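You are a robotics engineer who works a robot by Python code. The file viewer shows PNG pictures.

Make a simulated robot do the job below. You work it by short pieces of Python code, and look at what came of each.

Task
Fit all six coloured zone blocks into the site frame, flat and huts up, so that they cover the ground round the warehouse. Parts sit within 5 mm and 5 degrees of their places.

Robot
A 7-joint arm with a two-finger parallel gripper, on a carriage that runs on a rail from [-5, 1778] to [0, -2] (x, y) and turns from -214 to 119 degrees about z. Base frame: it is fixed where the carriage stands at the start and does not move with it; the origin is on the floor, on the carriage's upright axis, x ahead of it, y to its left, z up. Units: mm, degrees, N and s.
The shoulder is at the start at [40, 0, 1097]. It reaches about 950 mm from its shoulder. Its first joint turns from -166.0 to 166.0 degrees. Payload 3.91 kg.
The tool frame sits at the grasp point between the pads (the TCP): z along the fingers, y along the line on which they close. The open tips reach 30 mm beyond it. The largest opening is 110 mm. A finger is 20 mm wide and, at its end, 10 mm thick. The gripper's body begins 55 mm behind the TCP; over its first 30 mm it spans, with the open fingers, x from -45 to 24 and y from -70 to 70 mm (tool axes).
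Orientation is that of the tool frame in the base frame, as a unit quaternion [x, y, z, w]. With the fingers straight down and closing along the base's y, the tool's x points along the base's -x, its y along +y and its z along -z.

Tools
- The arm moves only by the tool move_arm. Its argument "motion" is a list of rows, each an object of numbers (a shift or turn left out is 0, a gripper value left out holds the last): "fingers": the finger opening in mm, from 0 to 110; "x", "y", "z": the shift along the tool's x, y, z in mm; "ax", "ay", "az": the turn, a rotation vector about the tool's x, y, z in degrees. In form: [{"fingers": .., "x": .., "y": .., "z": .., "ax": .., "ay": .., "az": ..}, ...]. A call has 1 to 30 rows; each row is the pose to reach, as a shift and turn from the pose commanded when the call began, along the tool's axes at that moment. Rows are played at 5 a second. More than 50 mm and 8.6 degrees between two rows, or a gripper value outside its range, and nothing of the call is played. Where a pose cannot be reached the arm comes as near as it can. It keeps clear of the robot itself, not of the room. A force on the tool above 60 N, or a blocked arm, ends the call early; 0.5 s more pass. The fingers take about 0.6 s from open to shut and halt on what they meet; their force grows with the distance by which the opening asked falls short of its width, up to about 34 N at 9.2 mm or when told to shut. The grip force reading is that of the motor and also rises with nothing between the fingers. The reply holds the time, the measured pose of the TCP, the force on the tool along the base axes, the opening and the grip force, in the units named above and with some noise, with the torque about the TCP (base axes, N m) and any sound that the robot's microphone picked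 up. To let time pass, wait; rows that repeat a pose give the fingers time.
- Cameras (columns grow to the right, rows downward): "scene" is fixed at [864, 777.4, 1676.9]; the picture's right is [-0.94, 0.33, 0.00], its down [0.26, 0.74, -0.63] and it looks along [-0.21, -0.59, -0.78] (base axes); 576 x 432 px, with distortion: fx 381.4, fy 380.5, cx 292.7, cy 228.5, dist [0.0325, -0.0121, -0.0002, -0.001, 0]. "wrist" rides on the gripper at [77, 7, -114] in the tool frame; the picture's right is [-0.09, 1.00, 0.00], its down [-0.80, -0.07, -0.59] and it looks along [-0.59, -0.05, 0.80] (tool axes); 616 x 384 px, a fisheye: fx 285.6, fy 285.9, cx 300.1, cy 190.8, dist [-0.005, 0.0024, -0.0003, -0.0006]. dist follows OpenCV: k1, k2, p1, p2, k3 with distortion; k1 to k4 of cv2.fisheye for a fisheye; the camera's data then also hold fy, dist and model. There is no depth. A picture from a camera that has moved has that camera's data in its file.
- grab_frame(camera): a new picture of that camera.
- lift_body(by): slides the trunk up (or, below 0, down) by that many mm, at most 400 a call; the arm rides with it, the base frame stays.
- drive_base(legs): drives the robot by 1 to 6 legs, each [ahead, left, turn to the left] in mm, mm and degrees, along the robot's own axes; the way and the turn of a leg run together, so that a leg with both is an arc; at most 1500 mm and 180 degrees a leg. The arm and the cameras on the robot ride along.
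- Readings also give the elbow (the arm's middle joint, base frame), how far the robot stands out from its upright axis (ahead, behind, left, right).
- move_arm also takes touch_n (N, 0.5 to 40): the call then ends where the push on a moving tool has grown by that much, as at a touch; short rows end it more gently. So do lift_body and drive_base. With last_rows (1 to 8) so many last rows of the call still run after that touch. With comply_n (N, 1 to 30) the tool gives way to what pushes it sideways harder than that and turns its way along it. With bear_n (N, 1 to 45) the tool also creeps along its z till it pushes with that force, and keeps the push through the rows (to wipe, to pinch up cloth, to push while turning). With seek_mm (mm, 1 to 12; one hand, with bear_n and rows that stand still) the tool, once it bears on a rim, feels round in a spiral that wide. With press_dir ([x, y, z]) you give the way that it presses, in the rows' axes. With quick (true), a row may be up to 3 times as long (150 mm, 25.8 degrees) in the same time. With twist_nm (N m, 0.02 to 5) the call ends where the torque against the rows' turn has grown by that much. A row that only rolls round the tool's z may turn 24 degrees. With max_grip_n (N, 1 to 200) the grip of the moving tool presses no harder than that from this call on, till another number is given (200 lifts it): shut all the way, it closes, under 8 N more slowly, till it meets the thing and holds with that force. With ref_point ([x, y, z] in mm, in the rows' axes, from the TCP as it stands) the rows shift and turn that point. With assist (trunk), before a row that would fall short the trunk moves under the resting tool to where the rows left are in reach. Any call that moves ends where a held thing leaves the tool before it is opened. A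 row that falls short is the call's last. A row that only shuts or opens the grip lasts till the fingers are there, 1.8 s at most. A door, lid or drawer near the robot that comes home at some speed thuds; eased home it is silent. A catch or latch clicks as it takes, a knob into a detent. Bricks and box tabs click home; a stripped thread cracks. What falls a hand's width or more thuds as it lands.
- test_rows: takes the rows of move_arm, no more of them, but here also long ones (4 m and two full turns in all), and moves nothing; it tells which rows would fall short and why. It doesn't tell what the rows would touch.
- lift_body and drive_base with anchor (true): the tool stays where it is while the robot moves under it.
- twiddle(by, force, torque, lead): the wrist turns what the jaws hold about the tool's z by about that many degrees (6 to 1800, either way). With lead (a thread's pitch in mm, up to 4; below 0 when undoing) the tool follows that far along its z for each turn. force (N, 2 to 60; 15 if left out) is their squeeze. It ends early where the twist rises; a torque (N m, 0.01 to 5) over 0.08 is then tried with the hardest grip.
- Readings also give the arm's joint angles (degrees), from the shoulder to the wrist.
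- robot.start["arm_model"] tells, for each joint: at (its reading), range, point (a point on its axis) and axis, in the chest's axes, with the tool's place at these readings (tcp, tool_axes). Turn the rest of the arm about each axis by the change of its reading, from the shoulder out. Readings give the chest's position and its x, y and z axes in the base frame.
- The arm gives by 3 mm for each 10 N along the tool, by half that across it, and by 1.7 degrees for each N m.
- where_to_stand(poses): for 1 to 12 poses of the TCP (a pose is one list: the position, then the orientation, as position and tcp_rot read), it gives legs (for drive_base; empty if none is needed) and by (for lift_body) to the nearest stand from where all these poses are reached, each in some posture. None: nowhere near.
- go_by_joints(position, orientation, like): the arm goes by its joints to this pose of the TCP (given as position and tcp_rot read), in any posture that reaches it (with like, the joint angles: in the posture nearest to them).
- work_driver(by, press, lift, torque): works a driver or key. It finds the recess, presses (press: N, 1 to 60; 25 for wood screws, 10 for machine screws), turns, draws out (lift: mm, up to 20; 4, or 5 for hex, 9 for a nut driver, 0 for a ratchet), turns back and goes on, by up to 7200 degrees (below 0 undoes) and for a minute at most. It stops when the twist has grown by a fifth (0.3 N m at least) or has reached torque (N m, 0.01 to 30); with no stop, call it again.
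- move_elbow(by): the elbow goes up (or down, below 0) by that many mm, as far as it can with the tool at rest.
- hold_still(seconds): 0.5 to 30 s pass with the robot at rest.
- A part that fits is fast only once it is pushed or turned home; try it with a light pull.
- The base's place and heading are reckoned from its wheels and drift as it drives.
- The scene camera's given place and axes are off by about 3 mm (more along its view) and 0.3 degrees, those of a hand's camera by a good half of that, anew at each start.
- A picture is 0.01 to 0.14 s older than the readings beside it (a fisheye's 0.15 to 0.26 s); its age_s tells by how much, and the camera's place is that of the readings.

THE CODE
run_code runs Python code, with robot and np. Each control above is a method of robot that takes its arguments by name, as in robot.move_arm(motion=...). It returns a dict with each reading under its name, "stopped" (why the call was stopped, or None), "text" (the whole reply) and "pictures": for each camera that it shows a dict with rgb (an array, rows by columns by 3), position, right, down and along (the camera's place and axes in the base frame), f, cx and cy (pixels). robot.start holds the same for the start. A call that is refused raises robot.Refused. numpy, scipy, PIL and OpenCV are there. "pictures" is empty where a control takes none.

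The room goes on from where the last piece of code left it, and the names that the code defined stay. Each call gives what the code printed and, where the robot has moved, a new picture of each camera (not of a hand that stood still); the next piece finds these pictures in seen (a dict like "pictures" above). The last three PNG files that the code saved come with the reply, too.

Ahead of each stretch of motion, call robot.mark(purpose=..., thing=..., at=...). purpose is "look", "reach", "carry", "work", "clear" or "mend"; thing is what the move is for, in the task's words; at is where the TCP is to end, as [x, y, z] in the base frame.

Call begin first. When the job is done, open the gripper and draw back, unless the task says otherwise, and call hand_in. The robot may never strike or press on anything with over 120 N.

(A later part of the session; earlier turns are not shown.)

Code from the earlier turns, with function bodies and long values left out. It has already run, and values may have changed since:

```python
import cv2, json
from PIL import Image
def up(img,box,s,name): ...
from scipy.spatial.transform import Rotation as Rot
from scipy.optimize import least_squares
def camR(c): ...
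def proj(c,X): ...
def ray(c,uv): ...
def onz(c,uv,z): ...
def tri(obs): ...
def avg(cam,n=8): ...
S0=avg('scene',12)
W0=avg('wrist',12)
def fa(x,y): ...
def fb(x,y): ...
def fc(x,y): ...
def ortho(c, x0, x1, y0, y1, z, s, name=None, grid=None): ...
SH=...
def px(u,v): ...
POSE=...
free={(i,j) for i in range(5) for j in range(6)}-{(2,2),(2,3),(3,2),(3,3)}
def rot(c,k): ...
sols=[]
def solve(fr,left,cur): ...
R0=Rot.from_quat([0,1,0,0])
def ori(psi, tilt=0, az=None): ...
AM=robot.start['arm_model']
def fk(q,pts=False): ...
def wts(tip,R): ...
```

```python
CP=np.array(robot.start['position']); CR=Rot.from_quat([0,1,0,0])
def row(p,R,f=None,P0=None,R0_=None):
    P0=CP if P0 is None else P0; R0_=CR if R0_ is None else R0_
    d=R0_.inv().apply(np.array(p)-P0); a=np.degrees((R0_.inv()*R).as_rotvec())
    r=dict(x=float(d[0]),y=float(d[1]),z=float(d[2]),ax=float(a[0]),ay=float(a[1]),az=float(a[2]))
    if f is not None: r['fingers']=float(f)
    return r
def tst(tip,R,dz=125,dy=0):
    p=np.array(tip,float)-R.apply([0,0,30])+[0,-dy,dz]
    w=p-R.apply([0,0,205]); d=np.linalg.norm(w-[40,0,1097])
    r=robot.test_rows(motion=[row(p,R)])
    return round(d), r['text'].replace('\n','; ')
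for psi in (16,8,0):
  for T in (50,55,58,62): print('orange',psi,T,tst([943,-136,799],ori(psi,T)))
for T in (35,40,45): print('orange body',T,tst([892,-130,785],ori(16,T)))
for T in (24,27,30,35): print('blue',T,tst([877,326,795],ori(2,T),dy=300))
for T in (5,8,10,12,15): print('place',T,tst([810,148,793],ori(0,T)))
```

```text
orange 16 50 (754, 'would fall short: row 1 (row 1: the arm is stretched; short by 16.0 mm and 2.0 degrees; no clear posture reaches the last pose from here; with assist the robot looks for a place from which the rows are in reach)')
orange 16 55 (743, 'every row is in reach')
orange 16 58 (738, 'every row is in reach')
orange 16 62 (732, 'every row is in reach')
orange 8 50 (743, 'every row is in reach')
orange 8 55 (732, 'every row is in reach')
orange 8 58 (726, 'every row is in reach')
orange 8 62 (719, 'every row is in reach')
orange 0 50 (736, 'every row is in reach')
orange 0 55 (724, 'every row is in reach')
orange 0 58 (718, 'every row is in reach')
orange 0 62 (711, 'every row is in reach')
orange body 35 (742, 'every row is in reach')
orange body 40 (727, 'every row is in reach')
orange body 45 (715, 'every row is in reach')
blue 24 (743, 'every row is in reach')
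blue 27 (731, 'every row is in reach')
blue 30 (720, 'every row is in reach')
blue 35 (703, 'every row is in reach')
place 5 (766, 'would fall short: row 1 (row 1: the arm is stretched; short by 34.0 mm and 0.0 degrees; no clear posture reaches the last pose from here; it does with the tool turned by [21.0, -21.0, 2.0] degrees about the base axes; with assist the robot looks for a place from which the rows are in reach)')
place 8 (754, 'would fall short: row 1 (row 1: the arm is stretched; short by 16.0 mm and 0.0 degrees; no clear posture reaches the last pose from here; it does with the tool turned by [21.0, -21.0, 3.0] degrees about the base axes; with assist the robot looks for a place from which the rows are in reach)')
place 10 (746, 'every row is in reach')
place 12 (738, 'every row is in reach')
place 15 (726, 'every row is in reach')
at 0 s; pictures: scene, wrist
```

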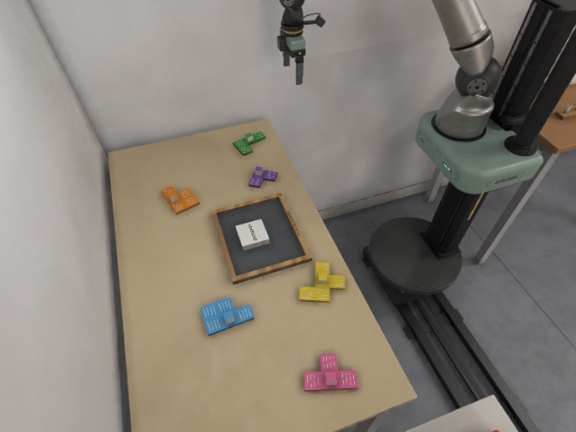

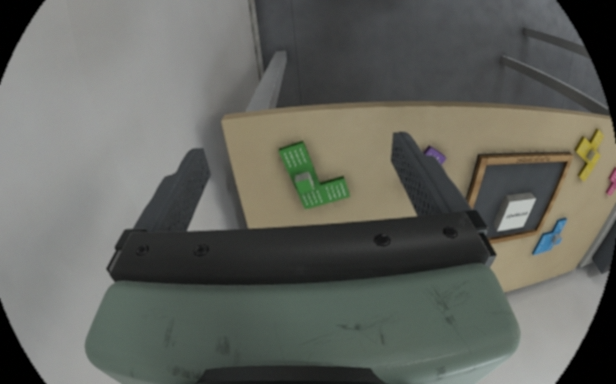

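```python
from scipy.ndimage import map_coordinates, gaussian_filter
PAR={'c':[40.],'g':[.8],'th':[12.],'hw':[11.],'hh':[24.],'zt':[775.],'zf':[1.],'zr':[14.],'rw':[14.],'fc':[.5],'zw':[30.],'ww':[39.5],
 'he':[0.]*6,'sc':[0.]*6,'frame':[729,88,0.]}
PRI={'c':([40],[.3]),'g':([.8],[1]),'th':([12],[3]),'hw':([11],[2]),'hh':([24],[4]),'zt':([775],[20]),'zf':([1],[3]),'zr':([14],[5]),'rw':([14],[3]),'fc':([.5],[2]),'zw':([30],[5]),'ww':([39.5],[2]),
 'he':([0]*6,[1.7,1.7,2.5,.2,.2,.2]),'sc':([0]*6,[3,3,5,.3,.3,.3])}
for n in POSE: PAR[n]=list(POSE[n])
PAR={k:np.array(v,float) for k,v in PAR.items()}
def outline(cells):
    E={}
    for x,y in cells:
        q=[(x-.5,y-.5),(x+.5,y-.5),(x+.5,y+.5),(x-.5,y+.5)]
        for i,d in enumerate([(0,-1),(1,0),(0,1),(-1,0)]):
            if (x+d[0],y+d[1]) not in cells: E[q[i]]=q[(i+1)%4]
    p=[min(E)]
    while E[p[-1]]!=p[0]: p.append(E[p[-1]])
    p=np.array(p); a=p-np.roll(p,1,0); b=np.roll(p,-1,0)-p; k=np.abs(a[:,0]*b[:,1]-a[:,1]*b[:,0])>.5
    n=np.c_[a[:,1]+b[:,1],-a[:,0]-b[:,0]]
    return p[k],n[k]
OUT={n:outline(SH[n]) for n in SH}
SQ=np.array([(-1,-1),(1,-1),(1,1),(-1,1)],float)
def prism(p,z0,z1,tag,vert=True):
    A=[];B=[];N=[];T=[]; m=len(p)
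    for i in range(m):
        a,b=p[i],p[(i+1)%m]; d=b-a; n=np.array([d[1],-d[0],0])/np.hypot(*d)
        A+=[[*a,z1],[*a,z0]]; B+=[[*b,z1],[*b,z0]]; N+=[n,n]; T+=[tag+'t',tag+'b']
        if vert: A.append([*a,z0]); B.append([*a,z1]); N.append(n); T.append(tag+'v')
    return A,B,N,T
def geom(name,p):
    v={k:p[k][0] for k in('c','g','th','hw','hh','zf','zr','rw','fc','zw','ww')}
    key=(name,)+tuple(v.values())
    if key in GC: return GC[key]
    c=v['c']
    if name=='frame':
        hi=np.array([2.5*c+v['fc'],3*c+v['fc']]); ho=hi+v['rw']
        L=[prism(SQ*ho,0,v['zr'],'o',False),prism((SQ*hi)[::-1],v['zf'],v['zr'],'i',False),prism(SQ*v['ww']+[c/2,0],v['zf'],v['zw'],'w')]
        bx=[([-ho[0],-ho[1],0],[-hi[0],ho[1],v['zr']]),([hi[0],-ho[1],0],[ho[0],ho[1],v['zr']]),([-ho[0],-ho[1],0],[ho[0],-hi[1],v['zr']]),([-ho[0],hi[1],0],[ho[0],ho[1],v['zr']]),([c/2-v['ww'],-v['ww'],0],[c/2+v['ww'],v['ww'],v['zw']])]
    else:
        o,n=OUT[name]; g=v['g']
        L=[prism(o*c-n*g,0,v['th'],'b',False),prism(SQ*v['hw'],v['th'],v['th']+v['hh'],'h')]
        bx=[([-v['hw'],-v['hw'],0],[v['hw'],v['hw'],v['th']+v['hh']])]
        for x,y in SH[name]:
            for dx,dy in((1,0),(0,1)):
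                if (x+dx,y+dy) in SH[name]: bx.append(([(x-.5)*c+g,(y-.5)*c+g,0],[(x+dx+.5)*c-g,(y+dy+.5)*c-g,v['th']]))
    r=[np.array(sum((l[i] for l in L),[])) for i in range(4)]+[np.array(bx,float)]
    if len(GC)>3000: GC.clear()
    GC[key]=r; return r
GC={}
def opose(key,p):
    q=p[key]; a=np.radians(q[2]); M=np.array([[np.cos(a),-np.sin(a),0],[np.sin(a),np.cos(a),0],[0,0,1]])
    if len(q)==3: return M,np.array([q[0],q[1],p['zt'][0]+(p['zf'][0] if key.endswith('_in') else 0)])
    return Rot.from_rotvec(np.radians([q[4],q[5],0])).as_matrix()@M,np.array([q[0],q[1],q[3]])
def ccam(V,p=None):
    p=PAR if p is None else p
    c=V['cam']; d=p['he' if c['model']=='fisheye' else 'sc'].copy()
    if V.get('id') in p: d=d+p[V['id']]
    M=V['M']; M2=Rot.from_rotvec(np.radians(d[3:])).as_matrix().T@M; pos=c['position']+d[:3]@M
    if V.get('base') in p:
        b=p[V['base']]; Rz=Rot.from_euler('z',b[2],degrees=True).as_matrix(); o=np.array([729,88,0.]); pos=Rz@(pos-o)+o+[b[0],b[1],0]; M2=M2@Rz.T
    r=dict(c); r['position']=pos; r['right'],r['down'],r['along']=M2; return r
def hit(o,X,bx,m=0):
    d=X-o; d=np.where(np.abs(d)<1e-9,1e-9,d); h=np.zeros(len(X),bool)
    for lo,hi in bx:
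        t0=(lo-m-o)/d; t1=(hi+m-o)/d; a=np.minimum(t0,t1).max(1); b=np.maximum(t0,t1).min(1)
        h|=(a<b)&(a<1)&(b>0)
    return h
VIEWS={}
def addview(id,c,objs,rd=None,**kw):
    U,_,Vt=np.linalg.svd(camR(c))
    V=dict(id=id,cam=c,objs=dict(objs),M=U@Vt,**kw)
    V['sm']=np.stack([gaussian_filter(c.get('rgbf',c['rgb'].astype(np.float32))[...,i],.5) for i in range(3)])
    if c['model']=='fisheye':
        V['P']=np.array(rd['position']); V['R']=Rot.from_quat(rd['tcp_rot']); V['w']=rd['grip_width']
        PAR[id]=np.zeros(6); PRI[id]=([0]*6,[.15]*3+[.04]*3)
    VIEWS[id]=V; return V
def measure(V,rng=3,step=3,sep=3.0,ming=4):
    c=ccam(V); o=c['position']; res=[]
    H,W=V['sm'].shape[1:]
    for name,key in V['objs'].items():
        if name in V.get('skip',()): continue
        A,B,N,T,bx=geom(name,PAR); M,t=opose(key,PAR)
        Aw=A@M.T+t; Bw=B@M.T+t; ua=proj(c,Aw); ub=proj(c,Bw)
        I=[];S=[]
        for i in range(len(A)):
            L=np.linalg.norm(ua[i]-ub[i])
            if L<5 or T[i] in V.get('notag',()): continue
            s=np.linspace(2/L,1-2/L,max(1,min(80,int((L-4)/step)+1))); I+=[i]*len(s); S+=list(s)
        if not I: continue
        I=np.array(I);S=np.array(S); X=Aw[I]+(Bw-Aw)[I]*S[:,None]
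        uv=proj(c,X); d=proj(c,X+(Bw-Aw)[I]*1e-3)-uv; d/=np.linalg.norm(d,axis=1)[:,None]; n=np.c_[d[:,1],-d[:,0]]
        ok=(uv[:,0]>6)&(uv[:,0]<W-7)&(uv[:,1]>6)&(uv[:,1]<H-7)
        for n2,k2 in V['objs'].items():
            M2,t2=opose(k2,PAR); ok&=~hit((o-t2)@M2,(X-t2)@M2,geom(n2,PAR)[4],-.05 if n2==name else .3)
        if 'P' in V:
            w=V['w']/2; fb_=np.array([([-13,w-2,-60],[13,w+14,32]),([-13,-w-14,-60],[13,-w+2,32]),([-15,w-2,-60],[15,w+22,0]),([-15,-w-22,-60],[15,-w+2,0]),([-45,-73,-85],[27,73,-53]),([-60,-70,-130],[36,70,-70])],float)
            ok&=~hit(V['R'].inv().apply(o-V['P']),V['R'].inv().apply(X-V['P']),fb_)
            ok&=np.hypot(uv[:,0]-c['cx'],uv[:,1]-c['cy'])<298
        if 'mask' in V: ok&=~V['mask'][np.clip(uv[:,1],0,H-1).astype(int),np.clip(uv[:,0],0,W-1).astype(int)]
        I,S,uv,n,X=I[ok],S[ok],uv[ok],n[ok],X[ok]
        if len(I)<2: continue
        D=uv[None]-uv[:,None]; dn=np.abs((D*n[:,None]).sum(-1)); dt=np.abs(D[...,0]*n[:,None,1]-D[...,1]*n[:,None,0])
        near=((dn<sep)&(dt<step*.6)&(I[None]!=I[:,None])).any(1)
        k=np.arange(-rng-1,rng+1.01,.25); pts=uv[:,None]+n[:,None]*k[None,:,None]
        pr=np.stack([map_coordinates(V['sm'][i],[pts[...,1],pts[...,0]],order=3,mode='nearest') for i in range(3)],-1)
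        g=np.linalg.norm(pr[:,4:]-pr[:,:-4],axis=-1); kk=k[2:-2]
        pk=np.zeros_like(g,bool); pk[:,1:-1]=(g[:,1:-1]>=g[:,:-2])&(g[:,1:-1]>g[:,2:])
        j=np.argmax(g*pk*np.exp(-.5*(kk/rng)**2),1); j=np.clip(j,1,len(kk)-2); r=np.arange(len(j))
        y0,y1,y2=g[r,j-1],g[r,j],g[r,j+1]; off=kk[j]+.125*(y0-y2)/np.minimum(y0-2*y1+y2,-1e-6)
        ok=(~near)&pk[r,j]&(y1>ming)
        if ok.sum(): res.append(dict(name=name,key=key,I=I[ok],S=S[ok],uv=(uv+n*off[:,None])[ok],n=n[ok],w=np.clip(y1[ok]/15,.2,1),T=T[I[ok]]))
    V['m']=res
def resid(V,p):
    c=ccam(V,p); out=[]
    for m in V['m']:
        A,B=geom(m['name'],p)[:2]; M,t=opose(m['key'],p)
        X=(A[m['I']]+(B-A)[m['I']]*m['S'][:,None])@M.T+t
        out.append(((proj(c,X)-m['uv'])*m['n']).sum(1))
    return out
def fit(ids,keys,rngs=(3,2,1.5),sig=.5,show=True):
    keys=[k for k in keys if k in PAR]
    def unp(x):
        p=dict(PAR); i=0
        for k in keys: p[k]=x[i:i+len(PAR[k])]; i+=len(PAR[k])
        return p
    def f(x):
        p=unp(x); o=[]
        for i in ids:
            V=VIEWS[i]
            for m,r in zip(V['m'],resid(V,p)):
                r=np.sign(r)*.4*np.sqrt(np.log1p((r/.4)**2)) if rob else r/(1+np.abs(r))**.5
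                o.append(r*m['w']/sig)
        for k in keys:
            if k in PRI: o.append((p[k]-PRI[k][0])/PRI[k][1])
        return np.concatenate(o)
    for rg in rngs:
        rob=rg<=2
        for i in ids: measure(VIEWS[i],rg)
        x0=np.concatenate([PAR[k] for k in keys])
        s=least_squares(lambda d:np.r_[f(x0+d),d*.02],np.zeros(len(x0)),method='trf',max_nfev=8,x_scale=1.0,diff_step=None)
        PAR.update({k:np.array(v) for k,v in unp(x0+s.x).items()})
    sd=np.sqrt(np.diag(np.linalg.inv(s.jac.T@s.jac))); sd=unp(sd)
    if show:
        for k in keys:
            if k not in VIEWS: print(k,PAR[k],'+-',sd[k])
        for i in ids:
            r=np.concatenate(resid(VIEWS[i],PAR)); print(i,len(r),'med',np.round(np.median(np.abs(r)),2),PAR.get(i,''))
def draw(id,box,s,name):
    V=VIEWS[id]; c=ccam(V); x0,y0,x1,y1=box
    im=cv2.resize(c['rgb'][y0:y1,x0:x1],None,fx=s,fy=s,interpolation=cv2.INTER_CUBIC)
    q=lambda u:tuple(np.round((u-[x0,y0]+.5)*s-.5).astype(int).tolist())
    for m,r in zip(V['m'],resid(V,PAR)):
        for u,n,e in zip(m['uv'],m['n'],r):
            cv2.line(im,q(u),q(u+n*e),(255,0,0),1); cv2.circle(im,q(u+n*e),1,(0,255,255),-1)
    Image.fromarray(im).save(name)
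OBJ={n:n for n in list(SH)+['frame']}
addview('S0',S0,OBJ); addview('W0',W0,OBJ,robot.start,skip=('pink',))
import time; t=time.time()
fit(['S0'],list(OBJ),(2,1.5))
fit(['S0','W0'],list(OBJ)+['he','sc','zt','th','hw','hh','zr','rw','zw','g','fc','ww'],(3,3,2,1.5))
print(time.time()-t)
draw('S0',(140,110,380,405),4,'a.png'); draw('W0',(260,100,616,280),4,'b.png')
```

```text
blue [873.89 325.45   3.47] +- [0.37 0.37 0.56]
orange [ 942.93 -137.25   15.95] +- [0.69 1.   1.25]
pink [692.33 546.89 -17.03] +- [0.38 0.3  0.45]
yellow [611.95 301.22 -22.84] +- [0.41 0.47 0.51]
purple [ 653.45 -161.81  -33.42] +- [1.3  1.08 1.81]
green [ 637.55 -346.85   14.33] +- [1.03 1.41 1.76]
frame [727.87  88.53   0.41] +- [0.27 0.3  0.21]
S0 272 med 0.19 
blue [876.9  324.35   3.53] +- [2.64 2.43 0.54]
orange [ 946.57 -136.77   15.55] +- [2.87 2.75 1.21]
pink [696.22 545.04 -17.03] +- [2.66 2.69 0.48]
yellow [616.18 300.22 -22.89] +- [2.39 2.28 0.45]
purple [ 657.96 -160.1   -32.86] +- [2.73 2.17 1.8 ]
green [ 640.68 -343.4    14.8 ] +- [2.25 1.88 0.34]
frame [730.83  94.59   0.33] +- [2.34 2.06 0.27]
he [ 0.79 -0.43 -1.03  0.11  0.17 -0.18] +- [1.64 1.64 2.27 0.14 0.13 0.13]
sc [-2.52 -1.19  4.22 -0.14 -0.07  0.04] +- [2.63 2.6  3.73 0.12 0.14 0.2 ]
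zt [776.98] +- [2.59]
th [8.76] +- [0.42]
hw [10.74] +- [0.24]
hh [20.4] +- [0.6]
zr [0.56] +- [0.91]
rw [15.91] +- [1.29]
zw [30.71] +- [0.99]
g [0.37] +- [0.19]
fc [0.71] +- [0.59]
ww [38.87] +- [0.44]
S0 269 med 0.12 
W0 142 med 0.11 [0. 0. 0. 0. 0. 0.]
1.954580307006836
at 0 s; pictures: a.png, b.png
```

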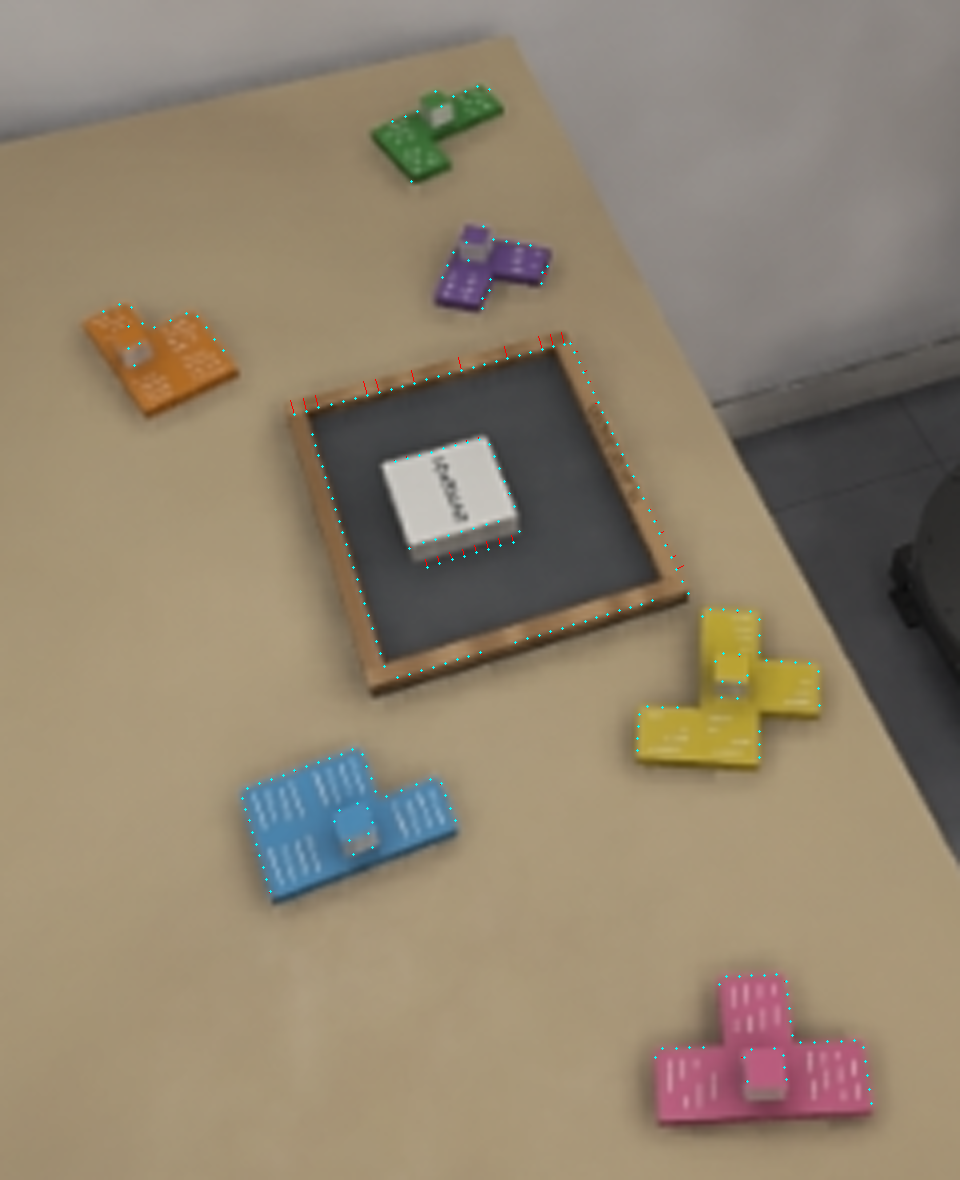

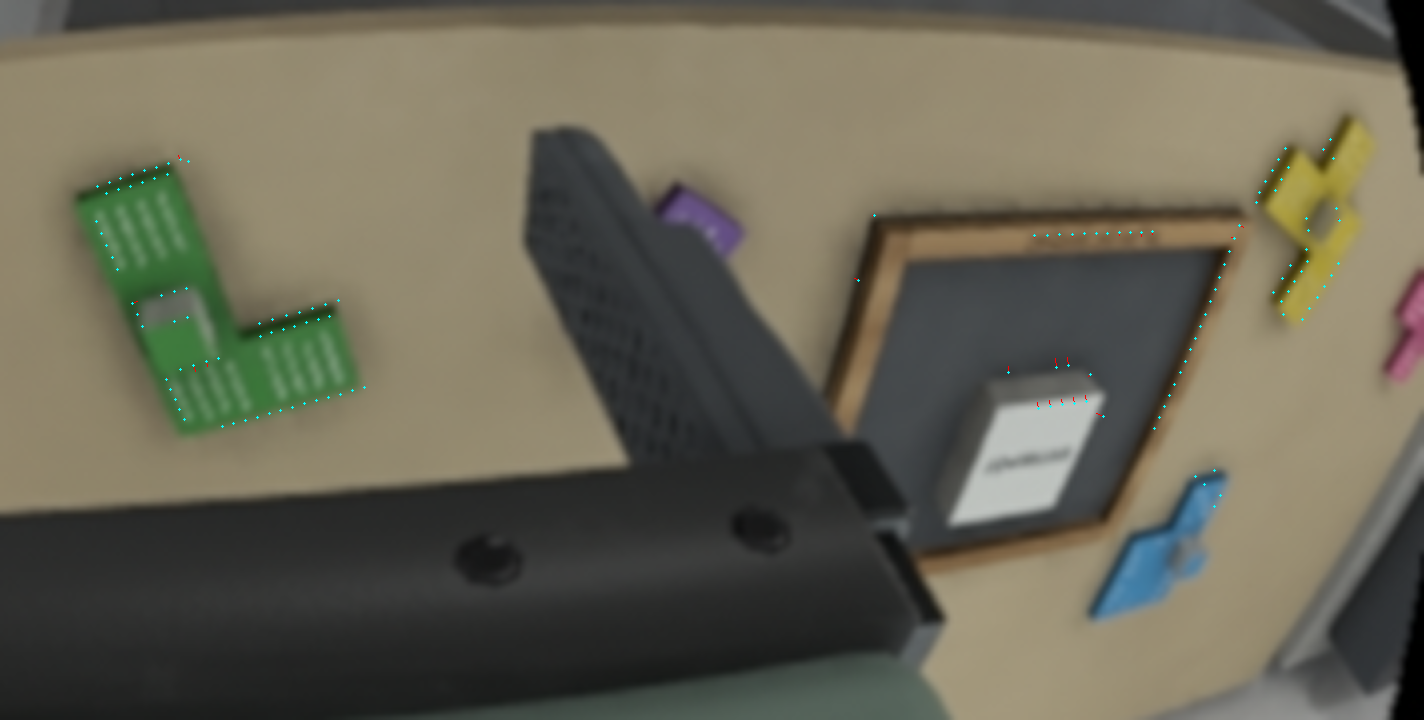

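```python
for k in PRI: PAR[k]=np.array(PRI[k][0],float)
PAR['frame']=np.array([729,88,.3]); PAR['th'][0]=10; PAR['hh'][0]=22; PAR['zr'][0]=12
pts=[('green',(-59,-19,10),fa(722,127),fc(78,205)),('green',(-59,19,10),fa(755,158),fc(175,172)),('green',(59,-19,10),fa(556,198),fc(182,436)),('green',(59,59,10),fa(625,263),fc(360,386)),('green',(21,59,10),fa(677,243),fc(335,314)),
('frame',(-114.5,-134.5,12),fa(849,498),fc(886,222)),('frame',(-114.5,134.5,12),fb(924,90),fc(1251,218)),('frame',(114.5,134.5,12),fb(368,256),fc(1120,535)),
('frame',(-19.5,-39.5,29),fa(728,654),fc(998,408)),('frame',(-19.5,39.5,29),fa(777,772),fc(1104,391)),('frame',(59.5,39.5,29),fa(617,818),fc(1053,508)),('frame',(59.5,-39.5,29),fa(572,695),fc(948,526)),
('blue',(59,19,10),fb(198,624),None),('blue',(59,-59,10),fb(141,438),fc(1094,620)),('blue',(-59,-19,10),fb(488,414),fc(1200,479))]
keys=['green','frame','blue','he','sc','zt']
def f(x):
    p=dict(PAR); i=0
    for k in keys: p[k]=x[i:i+len(PAR[k])]; i+=len(PAR[k])
    o=[]
    for n,X,a,b in pts:
        M,t=opose(n,p); Y=M@X+t
        o.append(proj(ccam(VIEWS['S0'],p),Y)-a)
        if b: o.append(proj(ccam(VIEWS['W0'],p),Y)-b)
    f.p=p; f.o=np.array(o)
    return np.r_[np.ravel(o)/.5,np.concatenate([(p[k]-PRI[k][0])/PRI[k][1] for k in keys if k in PRI])]
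s=least_squares(f,np.concatenate([PAR[k] for k in keys])); f(s.x); PAR.update({k:np.array(v) for k,v in f.p.items()}); print({k:PAR[k] for k in keys}); print(f.o.T)
fit(['S0'],['orange','pink','yellow','purple'],(2,1.5))
fit(['S0','W0'],list(OBJ)+['he','sc','zt','th','hw','hh','zr','rw','zw','g','fc','ww','zf'],(1.5,1.5,1))
draw('S0',(140,110,380,405),4,'a.png'); draw('W0',(260,100,616,280),4,'b.png')
```

```text
{'green': array([ 641.65, -350.02,   14.85]), 'frame': array([731.45,  87.  ,   0.21]), 'blue': array([876.75, 321.73,   3.15]), 'he': array([ 0.16,  0.02, -0.49,  0.11, -0.06, -0.05]), 'sc': array([-0.5 ,  0.08,  2.07,  0.07, -0.24,  0.05]), 'zt': array([776.33])}
[[ 0.25 -0.37  0.08 -0.33  0.17  0.11 -0.7   0.11 -0.09  0.59  0.09 -0.72 -0.01  0.47 -0.26 -2.24  0.03  0.59 -0.26  0.49 -0.35  0.27  0.26  0.61
   0.16  0.6   0.5  -0.09 -0.13]
 [ 0.09 -0.26  0.18  0.11 -0.43 -0.01  0.36  0.06 -0.24  0.05  0.39  0.86  0.47 -0.64  0.63 -0.54 -0.31 -0.32 -0.23  0.57 -0.4  -0.59 -0.25 -0.57
  -0.04 -0.26 -0.25  0.06  1.41]]
orange [ 947.63 -142.03   16.03] +- [0.68 0.93 1.24]
pink [695.83 543.44 -16.95] +- [0.38 0.28 0.46]
yellow [615.9  297.71 -22.79] +- [0.38 0.45 0.49]
purple [ 658.78 -164.94  -30.47] +- [1.32 1.06 2.34]
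S0 273 med 0.26 
blue [876.54 323.39   3.51] +- [2.71 2.35 0.53]
orange [ 946.2  -139.66   15.54] +- [2.98 2.56 1.2 ]
pink [696.26 544.31 -17.01] +- [2.69 2.71 0.48]
yellow [616.02 299.25 -22.76] +- [2.45 2.2  0.5 ]
purple [ 657.23 -162.94  -32.69] +- [2.92 2.13 2.76]
green [ 641.15 -348.46   14.93] +- [2.47 1.97 0.33]
frame [731.57  89.55   0.31] +- [2.41 1.89 0.17]
he [ 0.16 -0.22 -1.22  0.05  0.22 -0.03] +- [1.65 1.64 2.28 0.16 0.14 0.13]
sc [-1.67  0.62  2.6   0.09 -0.11  0.1 ] +- [2.62 2.61 3.82 0.11 0.14 0.19]
zt [779.81] +- [2.66]
th [8.46] +- [0.43]
hw [10.82] +- [0.25]
hh [20.12] +- [0.59]
zr [14.04] +- [0.39]
rw [15.02] +- [0.32]
zw [26.96] +- [0.64]
g [0.39] +- [0.2]
fc [-0.11] +- [0.4]
ww [39.93] +- [0.36]
zf [6.31] +- [0.79]
S0 260 med 0.08 
W0 197 med 0.09 [0. 0. 0. 0. 0. 0.]
at 0 s; pictures: a.png, b.png
```

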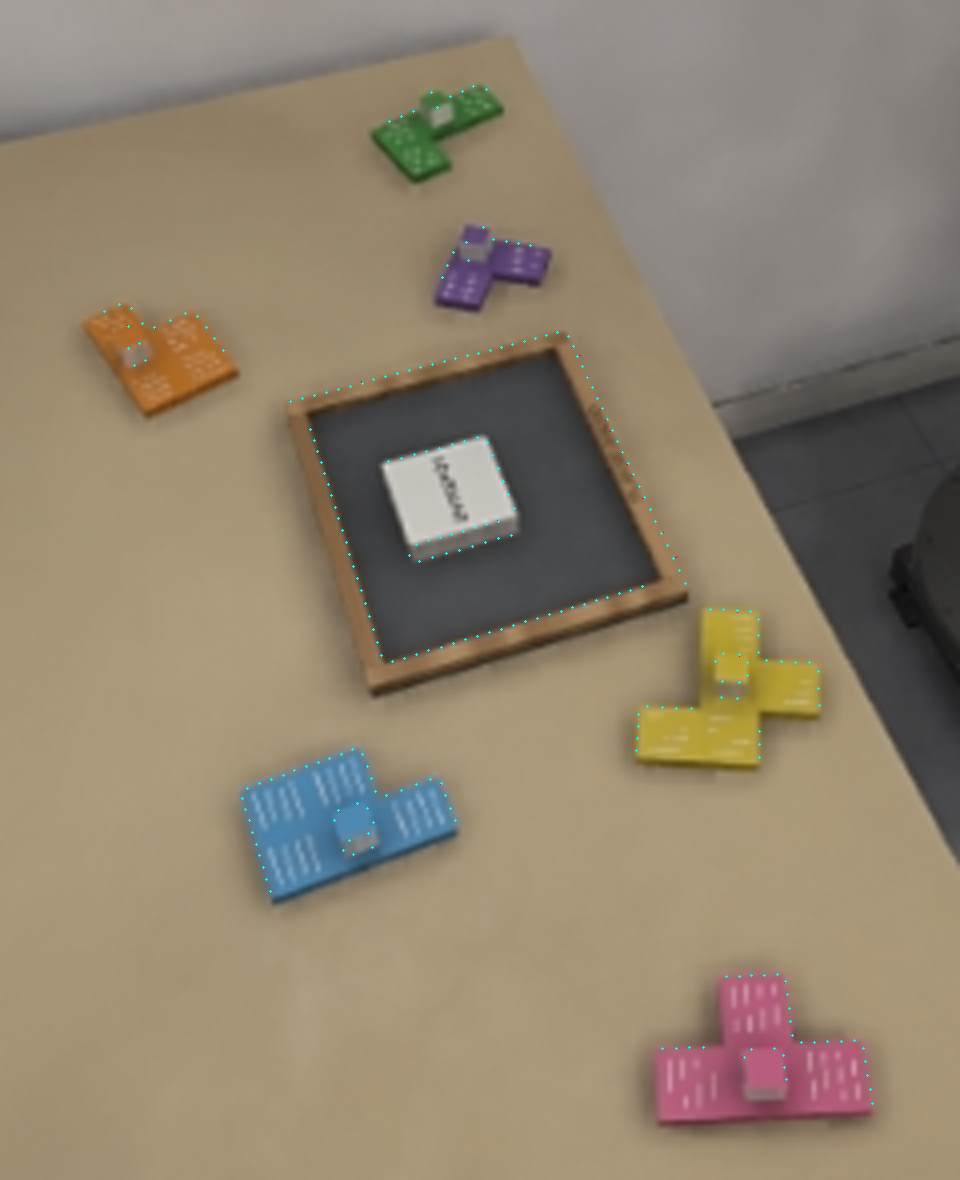

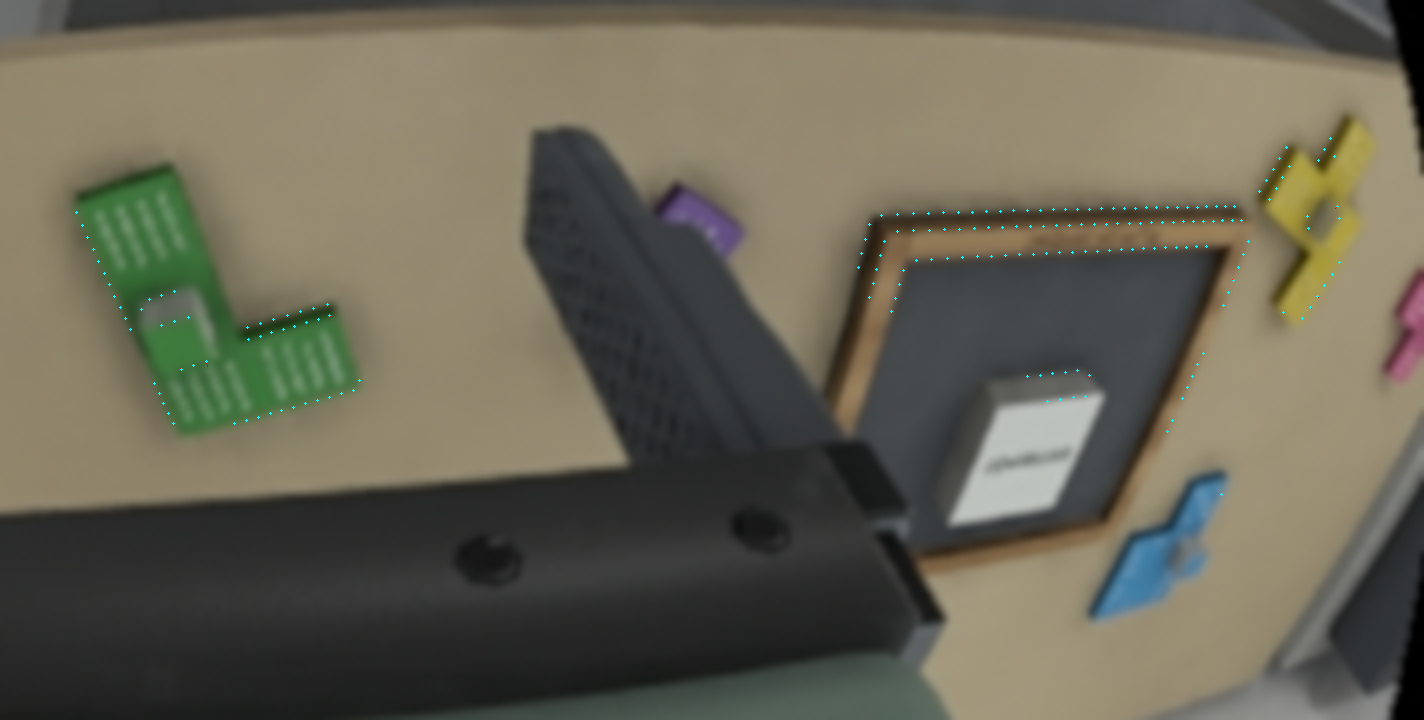

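```python
cS=ccam(VIEWS['S0'])
print('leg feet',onz(cS,[(479,263),(430,201)],0)); print('wall foot',onz(cS,[(326,219),(425,192)],0))
for z in (700,750,800): print(z,onz(cS,[(557,153)],z))
print('table',onz(cS,[(267,119),(108,152),(417,397)],780))
print('white',onz(cS,[(494,395)],700),onz(cS,[(494,395)],500))
r=robot.grab_frame(camera='wrist'); print(r.keys(), r['text'])
print(np.array([robot.grab_frame(camera='wrist')['pictures']['wrist']['position'] for i in range(4)]))
up(S0['rgb'],(265,0,335,90),12,'a.png')
```

```text
leg feet [[-417.13   49.83    0.  ]
 [-419.1  -418.17    0.  ]]
wall foot [[ 217.2  -495.94    0.  ]
 [-431.27 -493.04   -0.  ]]
700 [[-472.45   26.2   700.  ]]
750 [[-403.82   64.66  750.  ]]
800 [[-335.19  103.12  800.  ]]
table [[ 539.11 -453.55  780.  ]
 [1129.75 -452.39  780.  ]
 [ 528.68  639.81  780.  ]]
white [[322.15 683.99 700.  ]] [[210.7  665.16 500.  ]]
dict_keys(['stopped', 'text', 'taken', 'pictures']) taken
[[ 393.1 -333.9 1156.7]
 [ 393.1 -333.9 1156.7]
 [ 393.1 -333.9 1156.7]
 [ 393.1 -333.9 1156.7]]
at 0 s; pictures: a.png
```

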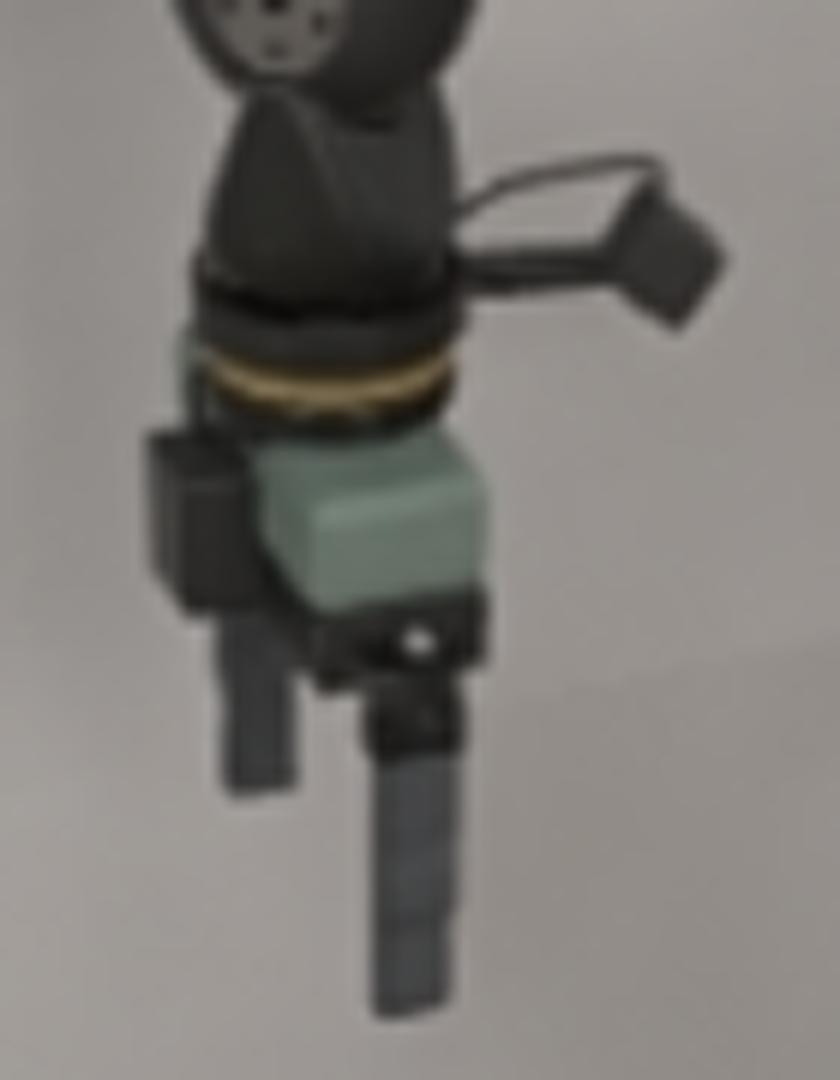

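```python
from scipy.spatial.transform import Slerp
from scipy.ndimage import gaussian_filter1d
def path(wps,vmax=42,amax=8.2,blend=.12,nmin=2,P0=None,R0_=None,ref=30):
    # wps: list of (tcp pos, Rot); a flowing path through them, corners rounded; the fingertip point is interpolated
    P0=CP if P0 is None else P0; R0_=CR if R0_ is None else R0_
    Rs=[R0_]+[w[1] for w in wps]; Ps=np.array([P0]+[w[0] for w in wps],float)+np.array([R.apply([0,0,ref]) for R in Rs])
    cost=[max(np.linalg.norm(Ps[i+1]-Ps[i])/vmax,np.degrees((Rs[i].inv()*Rs[i+1]).magnitude())/amax,wps[i][2] if len(wps[i])>2 else 0,1e-3) for i in range(len(wps))]
    u=np.r_[0,np.cumsum(cost)]; N=600; uu=np.linspace(0,u[-1],N)
    Pd=np.stack([np.interp(uu,u,Ps[:,k]) for k in range(3)],1); Q=Slerp(u,Rot.concatenate(Rs))(uu).as_quat()
    for i in range(1,N):
        if Q[i]@Q[i-1]<0: Q[i]*=-1
    A=np.c_[Pd,Q]
    if len(wps)>1:
        E=np.r_[2*A[0]-A[:0:-1],A,2*A[-1]-A[-2::-1]]; A=gaussian_filter1d(E,.5/u[-1]*N,axis=0)[N-1:2*N-1]
    n=max(nmin,int(np.ceil(u[-1]+1.5)))
    v=np.minimum(1,np.minimum(np.arange(n)+.8,n-np.arange(n)-.2)/2.2); s=np.cumsum(v)/v.sum()
    out=[]
    for t in s:
        a=np.array([np.interp(t*(N-1),np.arange(N),A[:,k]) for k in range(7)]); R=Rot.from_quat(a[3:]); out.append((a[:3]-R.apply([0,0,ref]),R))
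    return out
def brief(r):
    R=Rot.from_quat(r['tcp_rot'])
    print('t',r['time_s'],'stop',r['stopped'],'pos',r['position'],'dpos',np.array(r['position'])-CP,'drot',np.degrees((R*CR.inv()).as_rotvec()),'F',r['contact_force'],'Tq',r['wrist_torque'],'w',r['grip_width'],r['grasp_force'],'q',r['joint angles'],'chest',r['chest position'])
    for l in r['text'].split('\n'):
        if l.split(':')[0] not in robot.start: print('  >',l)
LAST=robot.start
def go(wps,f=None,fend=None,test=False,pk={},**kw):
    global CP,CR,LAST
    ps=path(wps,**pk); rows=[row(p,R,f) for p,R in ps]
    if fend is not None: rows.append(row(*ps[-1],fend))
    t=robot.test_rows(motion=rows)['text']
    if test or 'every row is in reach' not in t: print(len(rows),t); return None
    r=robot.move_arm(motion=rows,**kw); CP,CR=np.array(wps[-1][0],float),wps[-1][1]; LAST=r; print(len(rows),'rows'); brief(r)
    if r['stopped']: CP=np.array(r['position'])
    return r
g=PAR['green']; tgt=[g[0],g[1],865]
robot.mark(purpose='reach',thing='green zone block',at=[float(g[0]),float(g[1]),822])
r=robot.lift_body(by=-120); CP=np.array(r['position']); brief(r)
go([(tgt,ori(g[2]-90))],f=42)
W1=avg('wrist',6); addview('W1',W1,OBJ,LAST)
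```

```text
t 2.0 stop None pos [469.9, -339.9, 922.4] dpos [0. 0. 0.] drot [ 0.    0.   -0.11] F [0.8, -0.3, 0.0] Tq [0.01, 0.0, -0.03] w 109.9 0.1 q [38.0, 30.2, -0.6, 91.9, 0.4, 57.9, -38.7] chest [-0.3, -0.5, 977.5]
11 rows
t 4.6 stop None pos [642.0, -349.9, 864.0] dpos [ 0.85 -1.44 -1.  ] drot [0.05 0.25 0.03] F [-0.1, -0.3, 0.6] Tq [-0.04, 0.02, -0.01] w 42.1 0.1 q [23.9, 59.0, -15.4, 49.8, 13.6, 72.9, 38.9] chest [-0.2, -0.5, 977.5]
  > joints allow a turn about the tool's z of: [140.0, -230.0]
at 5 s; pictures: scene, wrist
```

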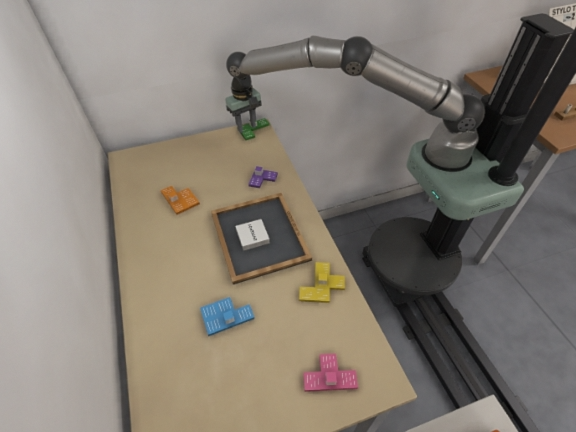

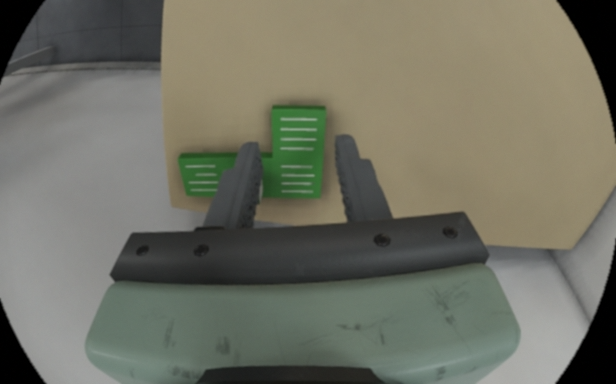

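```python
print({k:v for k,v in W1.items() if not k.startswith('rgb')}); print(LAST['text'])
S1=avg('scene',6)
def wire(c,objs,box,s,name,extra=[]):
    x0,y0,x1,y1=box
    im=cv2.resize(c['rgb'][y0:y1,x0:x1],None,fx=s,fy=s,interpolation=cv2.INTER_CUBIC)
    q=lambda u:np.round((u-[x0,y0]+.5)*s-.5).astype(np.int32)
    for n,k in objs.items():
        A,B,N,T,_=geom(n,PAR); M,t=opose(k,PAR)
        for a,b,tg in zip(A,B,T):
            if tg[1]=='t': cv2.polylines(im,[q(proj(c,np.linspace(a,b,12)@M.T+t))],False,(0,255,255),1)
    for X in extra: cv2.circle(im,tuple(q(proj(c,X)).tolist()),3,(255,0,0),-1)
    Image.fromarray(im).save(name)
tips=[np.array(LAST['position'])+CR.apply([sx*10,sy*21,30]) for sx in(-1,1) for sy in(-1,1)]
wire(ccam(VIEWS['W1']),OBJ,(0,0,616,384),2.4,'a.png',tips)
c=dict(cS); c['rgb']=S1['rgb']; wire(c,OBJ,(200,50,320,200),7,'b.png',tips)
```

```text
{'position': array([ 629.1, -273.4,  980.6]), 'right': array([ 0.98,  0.18, -0.  ]), 'down': array([ 0.14, -0.79,  0.59]), 'along': array([ 0.1 , -0.59, -0.8 ]), 'f': 285.6, 'cx': 300.1, 'cy': 190.8, 'fy': 285.9, 'dist': array([-0.01,  0.  , -0.  , -0.  ]), 'model': 'fisheye', 'age_s': 0.206}
time_s: 4.6
position: [642.0, -349.9, 864.0]
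tcp_rot: [0.609, 0.793, -0.001, -0.002]
contact_force: [-0.1, -0.3, 0.6]
wrist_torque: [-0.04, 0.02, -0.01]
grip_width: 42.1
grasp_force: 0.1
joint angles: [23.9, 59.0, -15.4, 49.8, 13.6, 72.9, 38.9]
elbow: [352.2, -148.9, 1142.0]
joints allow a turn about the tool's z of: [140.0, -230.0]
trunk travel left (down, up): [-422.0, 168.0]
robot x, y, heading: [-0.5, -2.1, 0.0]
stands out: [702.0, 209.0, 1988.0, 405.0]
chest position: [-0.2, -0.5, 977.5]
chest axes: [[1.0, 0.0, -0.0001], [0.0, 1.0, 0.0001], [0.0001, -0.0001, 1.0]]
at 5 s; pictures: a.png, b.png
```

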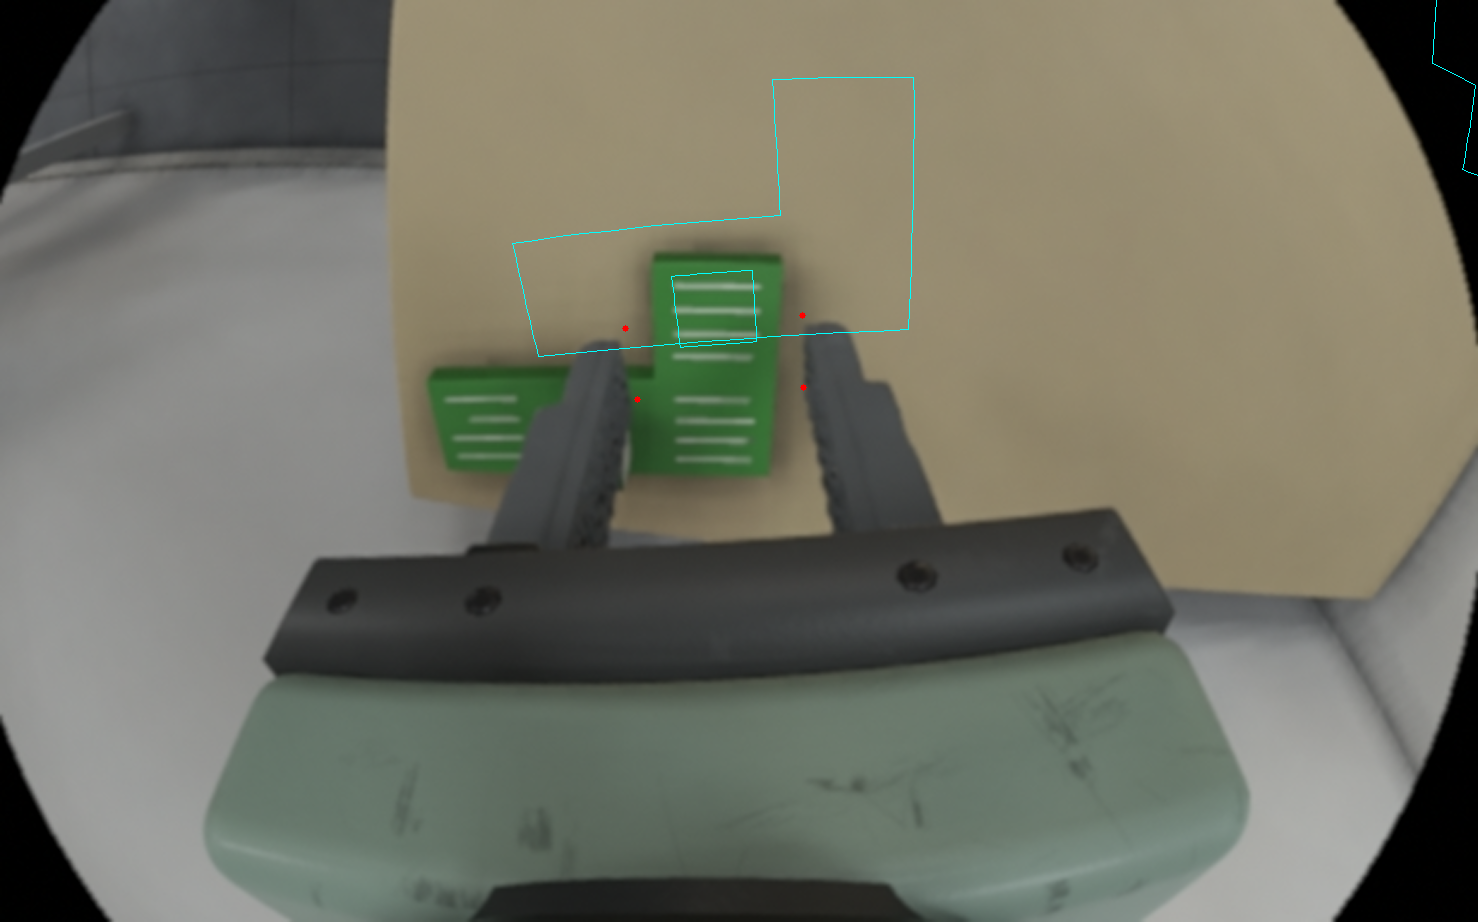

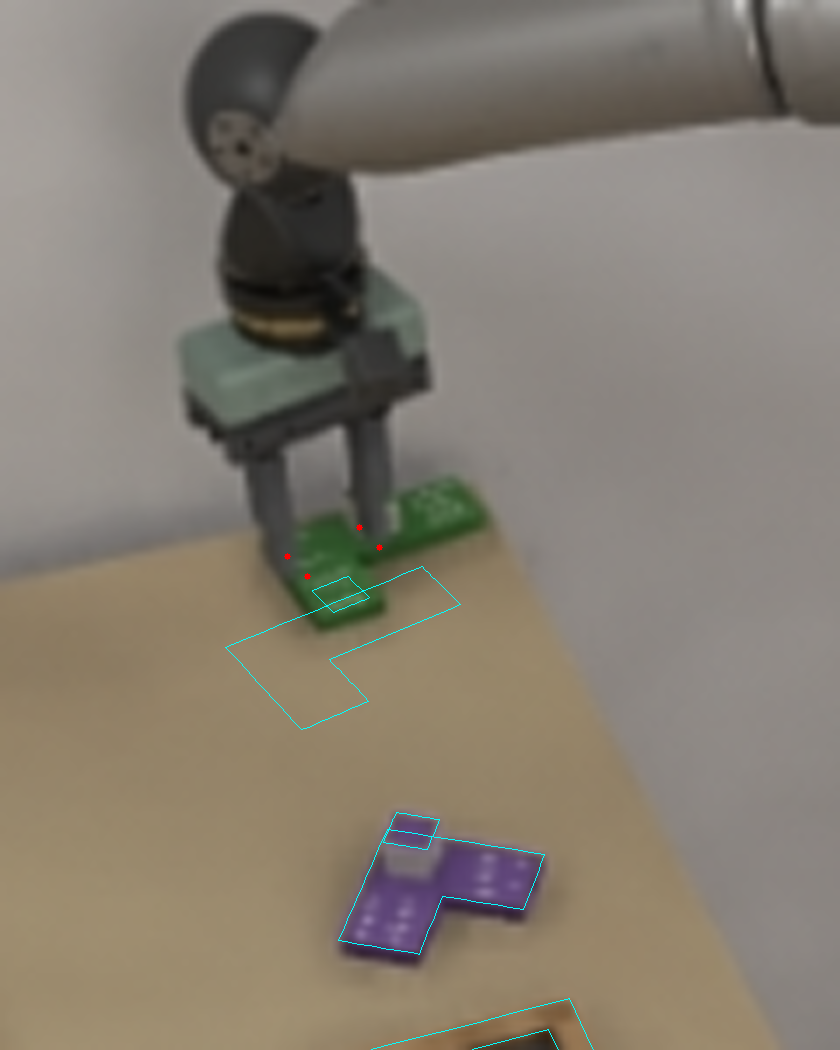

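```python
cw=ccam(VIEWS['W1'])
Q=onz(cw,(np.array([(447,468),(769,474),(782,263),(428,381)])+.5)/2.4-.5,788); print(Q)
def rigid(L,Q):
    L=np.array(L,float); Q=Q[:,:2]; a=L-L.mean(0); b=Q-Q.mean(0); th=np.arctan2((a[:,0]*b[:,1]-a[:,1]*b[:,0]).sum(),(a*b).sum())
    M=np.array([[np.cos(th),-np.sin(th)],[np.sin(th),np.cos(th)]]); return np.r_[Q.mean(0)-M@L.mean(0),np.degrees(th)]
PAR['green2']=rigid([(-59,-19),(59,-19),(59,59),(-59,19)],Q); OBJ['green']='green2'; VIEWS['W1']['objs']=dict(OBJ)
print(PAR['green2'])
d=np.abs(S1['rgbf']/S1['rgbf'].mean()*S0['rgbf'].mean()-S0['rgbf']).max(-1); Image.fromarray(cv2.resize(np.clip(d*5,0,255).astype(np.uint8),None,fx=2,fy=2)).save('b.png')
fit(['W1'],['green2'],(3,2))
DIM=['zt','th','hw','hh','zr','rw','zw','g','fc','ww','zf']
fit(['S0','W0','W1'],list(SH)+['frame','green2','he','sc']+DIM,(2,1.5))
draw('W1',(160,80,400,230),6,'a.png')
```

```text
[[ 554.19 -435.64  788.  ]
 [ 672.66 -416.75  788.  ]
 [ 659.56 -338.78  788.  ]
 [ 549.13 -398.31  788.  ]]
[ 610.49 -407.24    9.27]
green2 [ 610.47 -407.26    9.3 ] +- [0.09 0.06 0.08]
W1 138 med 0.18 [0. 0. 0. 0. 0. 0.]
blue [875.74 323.07   3.5 ] +- [2.49 2.25 0.53]
orange [ 945.17 -139.57   15.5 ] +- [2.58 2.51 1.2 ]
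pink [695.73 543.86 -17.03] +- [2.61 2.49 0.48]
yellow [615.42 299.02 -22.79] +- [2.36 2.12 0.49]
purple [ 656.41 -162.78  -32.66] +- [2.79 2.07 2.75]
green [ 640.22 -347.9    14.93] +- [2.16 1.66 0.32]
frame [730.79  89.37   0.29] +- [2.22 1.87 0.17]
green2 [ 610.77 -406.74    9.24] +- [1.6  1.93 0.17]
he [ 0.36 -0.21 -1.01  0.11  0.26 -0.02] +- [1.61 1.63 2.25 0.14 0.1  0.12]
sc [-1.63 -0.    3.21  0.09 -0.08  0.11] +- [2.61 2.37 3.54 0.11 0.14 0.18]
zt [780.35] +- [2.12]
th [8.45] +- [0.22]
hw [10.79] +- [0.24]
hh [20.19] +- [0.57]
zr [14.] +- [0.35]
rw [14.99] +- [0.31]
zw [26.84] +- [0.6]
g [0.39] +- [0.08]
fc [-0.19] +- [0.36]
ww [39.92] +- [0.36]
zf [6.2] +- [0.77]
S0 260 med 0.08 
W0 198 med 0.09 [0. 0. 0. 0. 0. 0.]
W1 140 med 0.11 [0. 0. 0. 0. 0. 0.]
at 5 s; pictures: b.png, a.png
```

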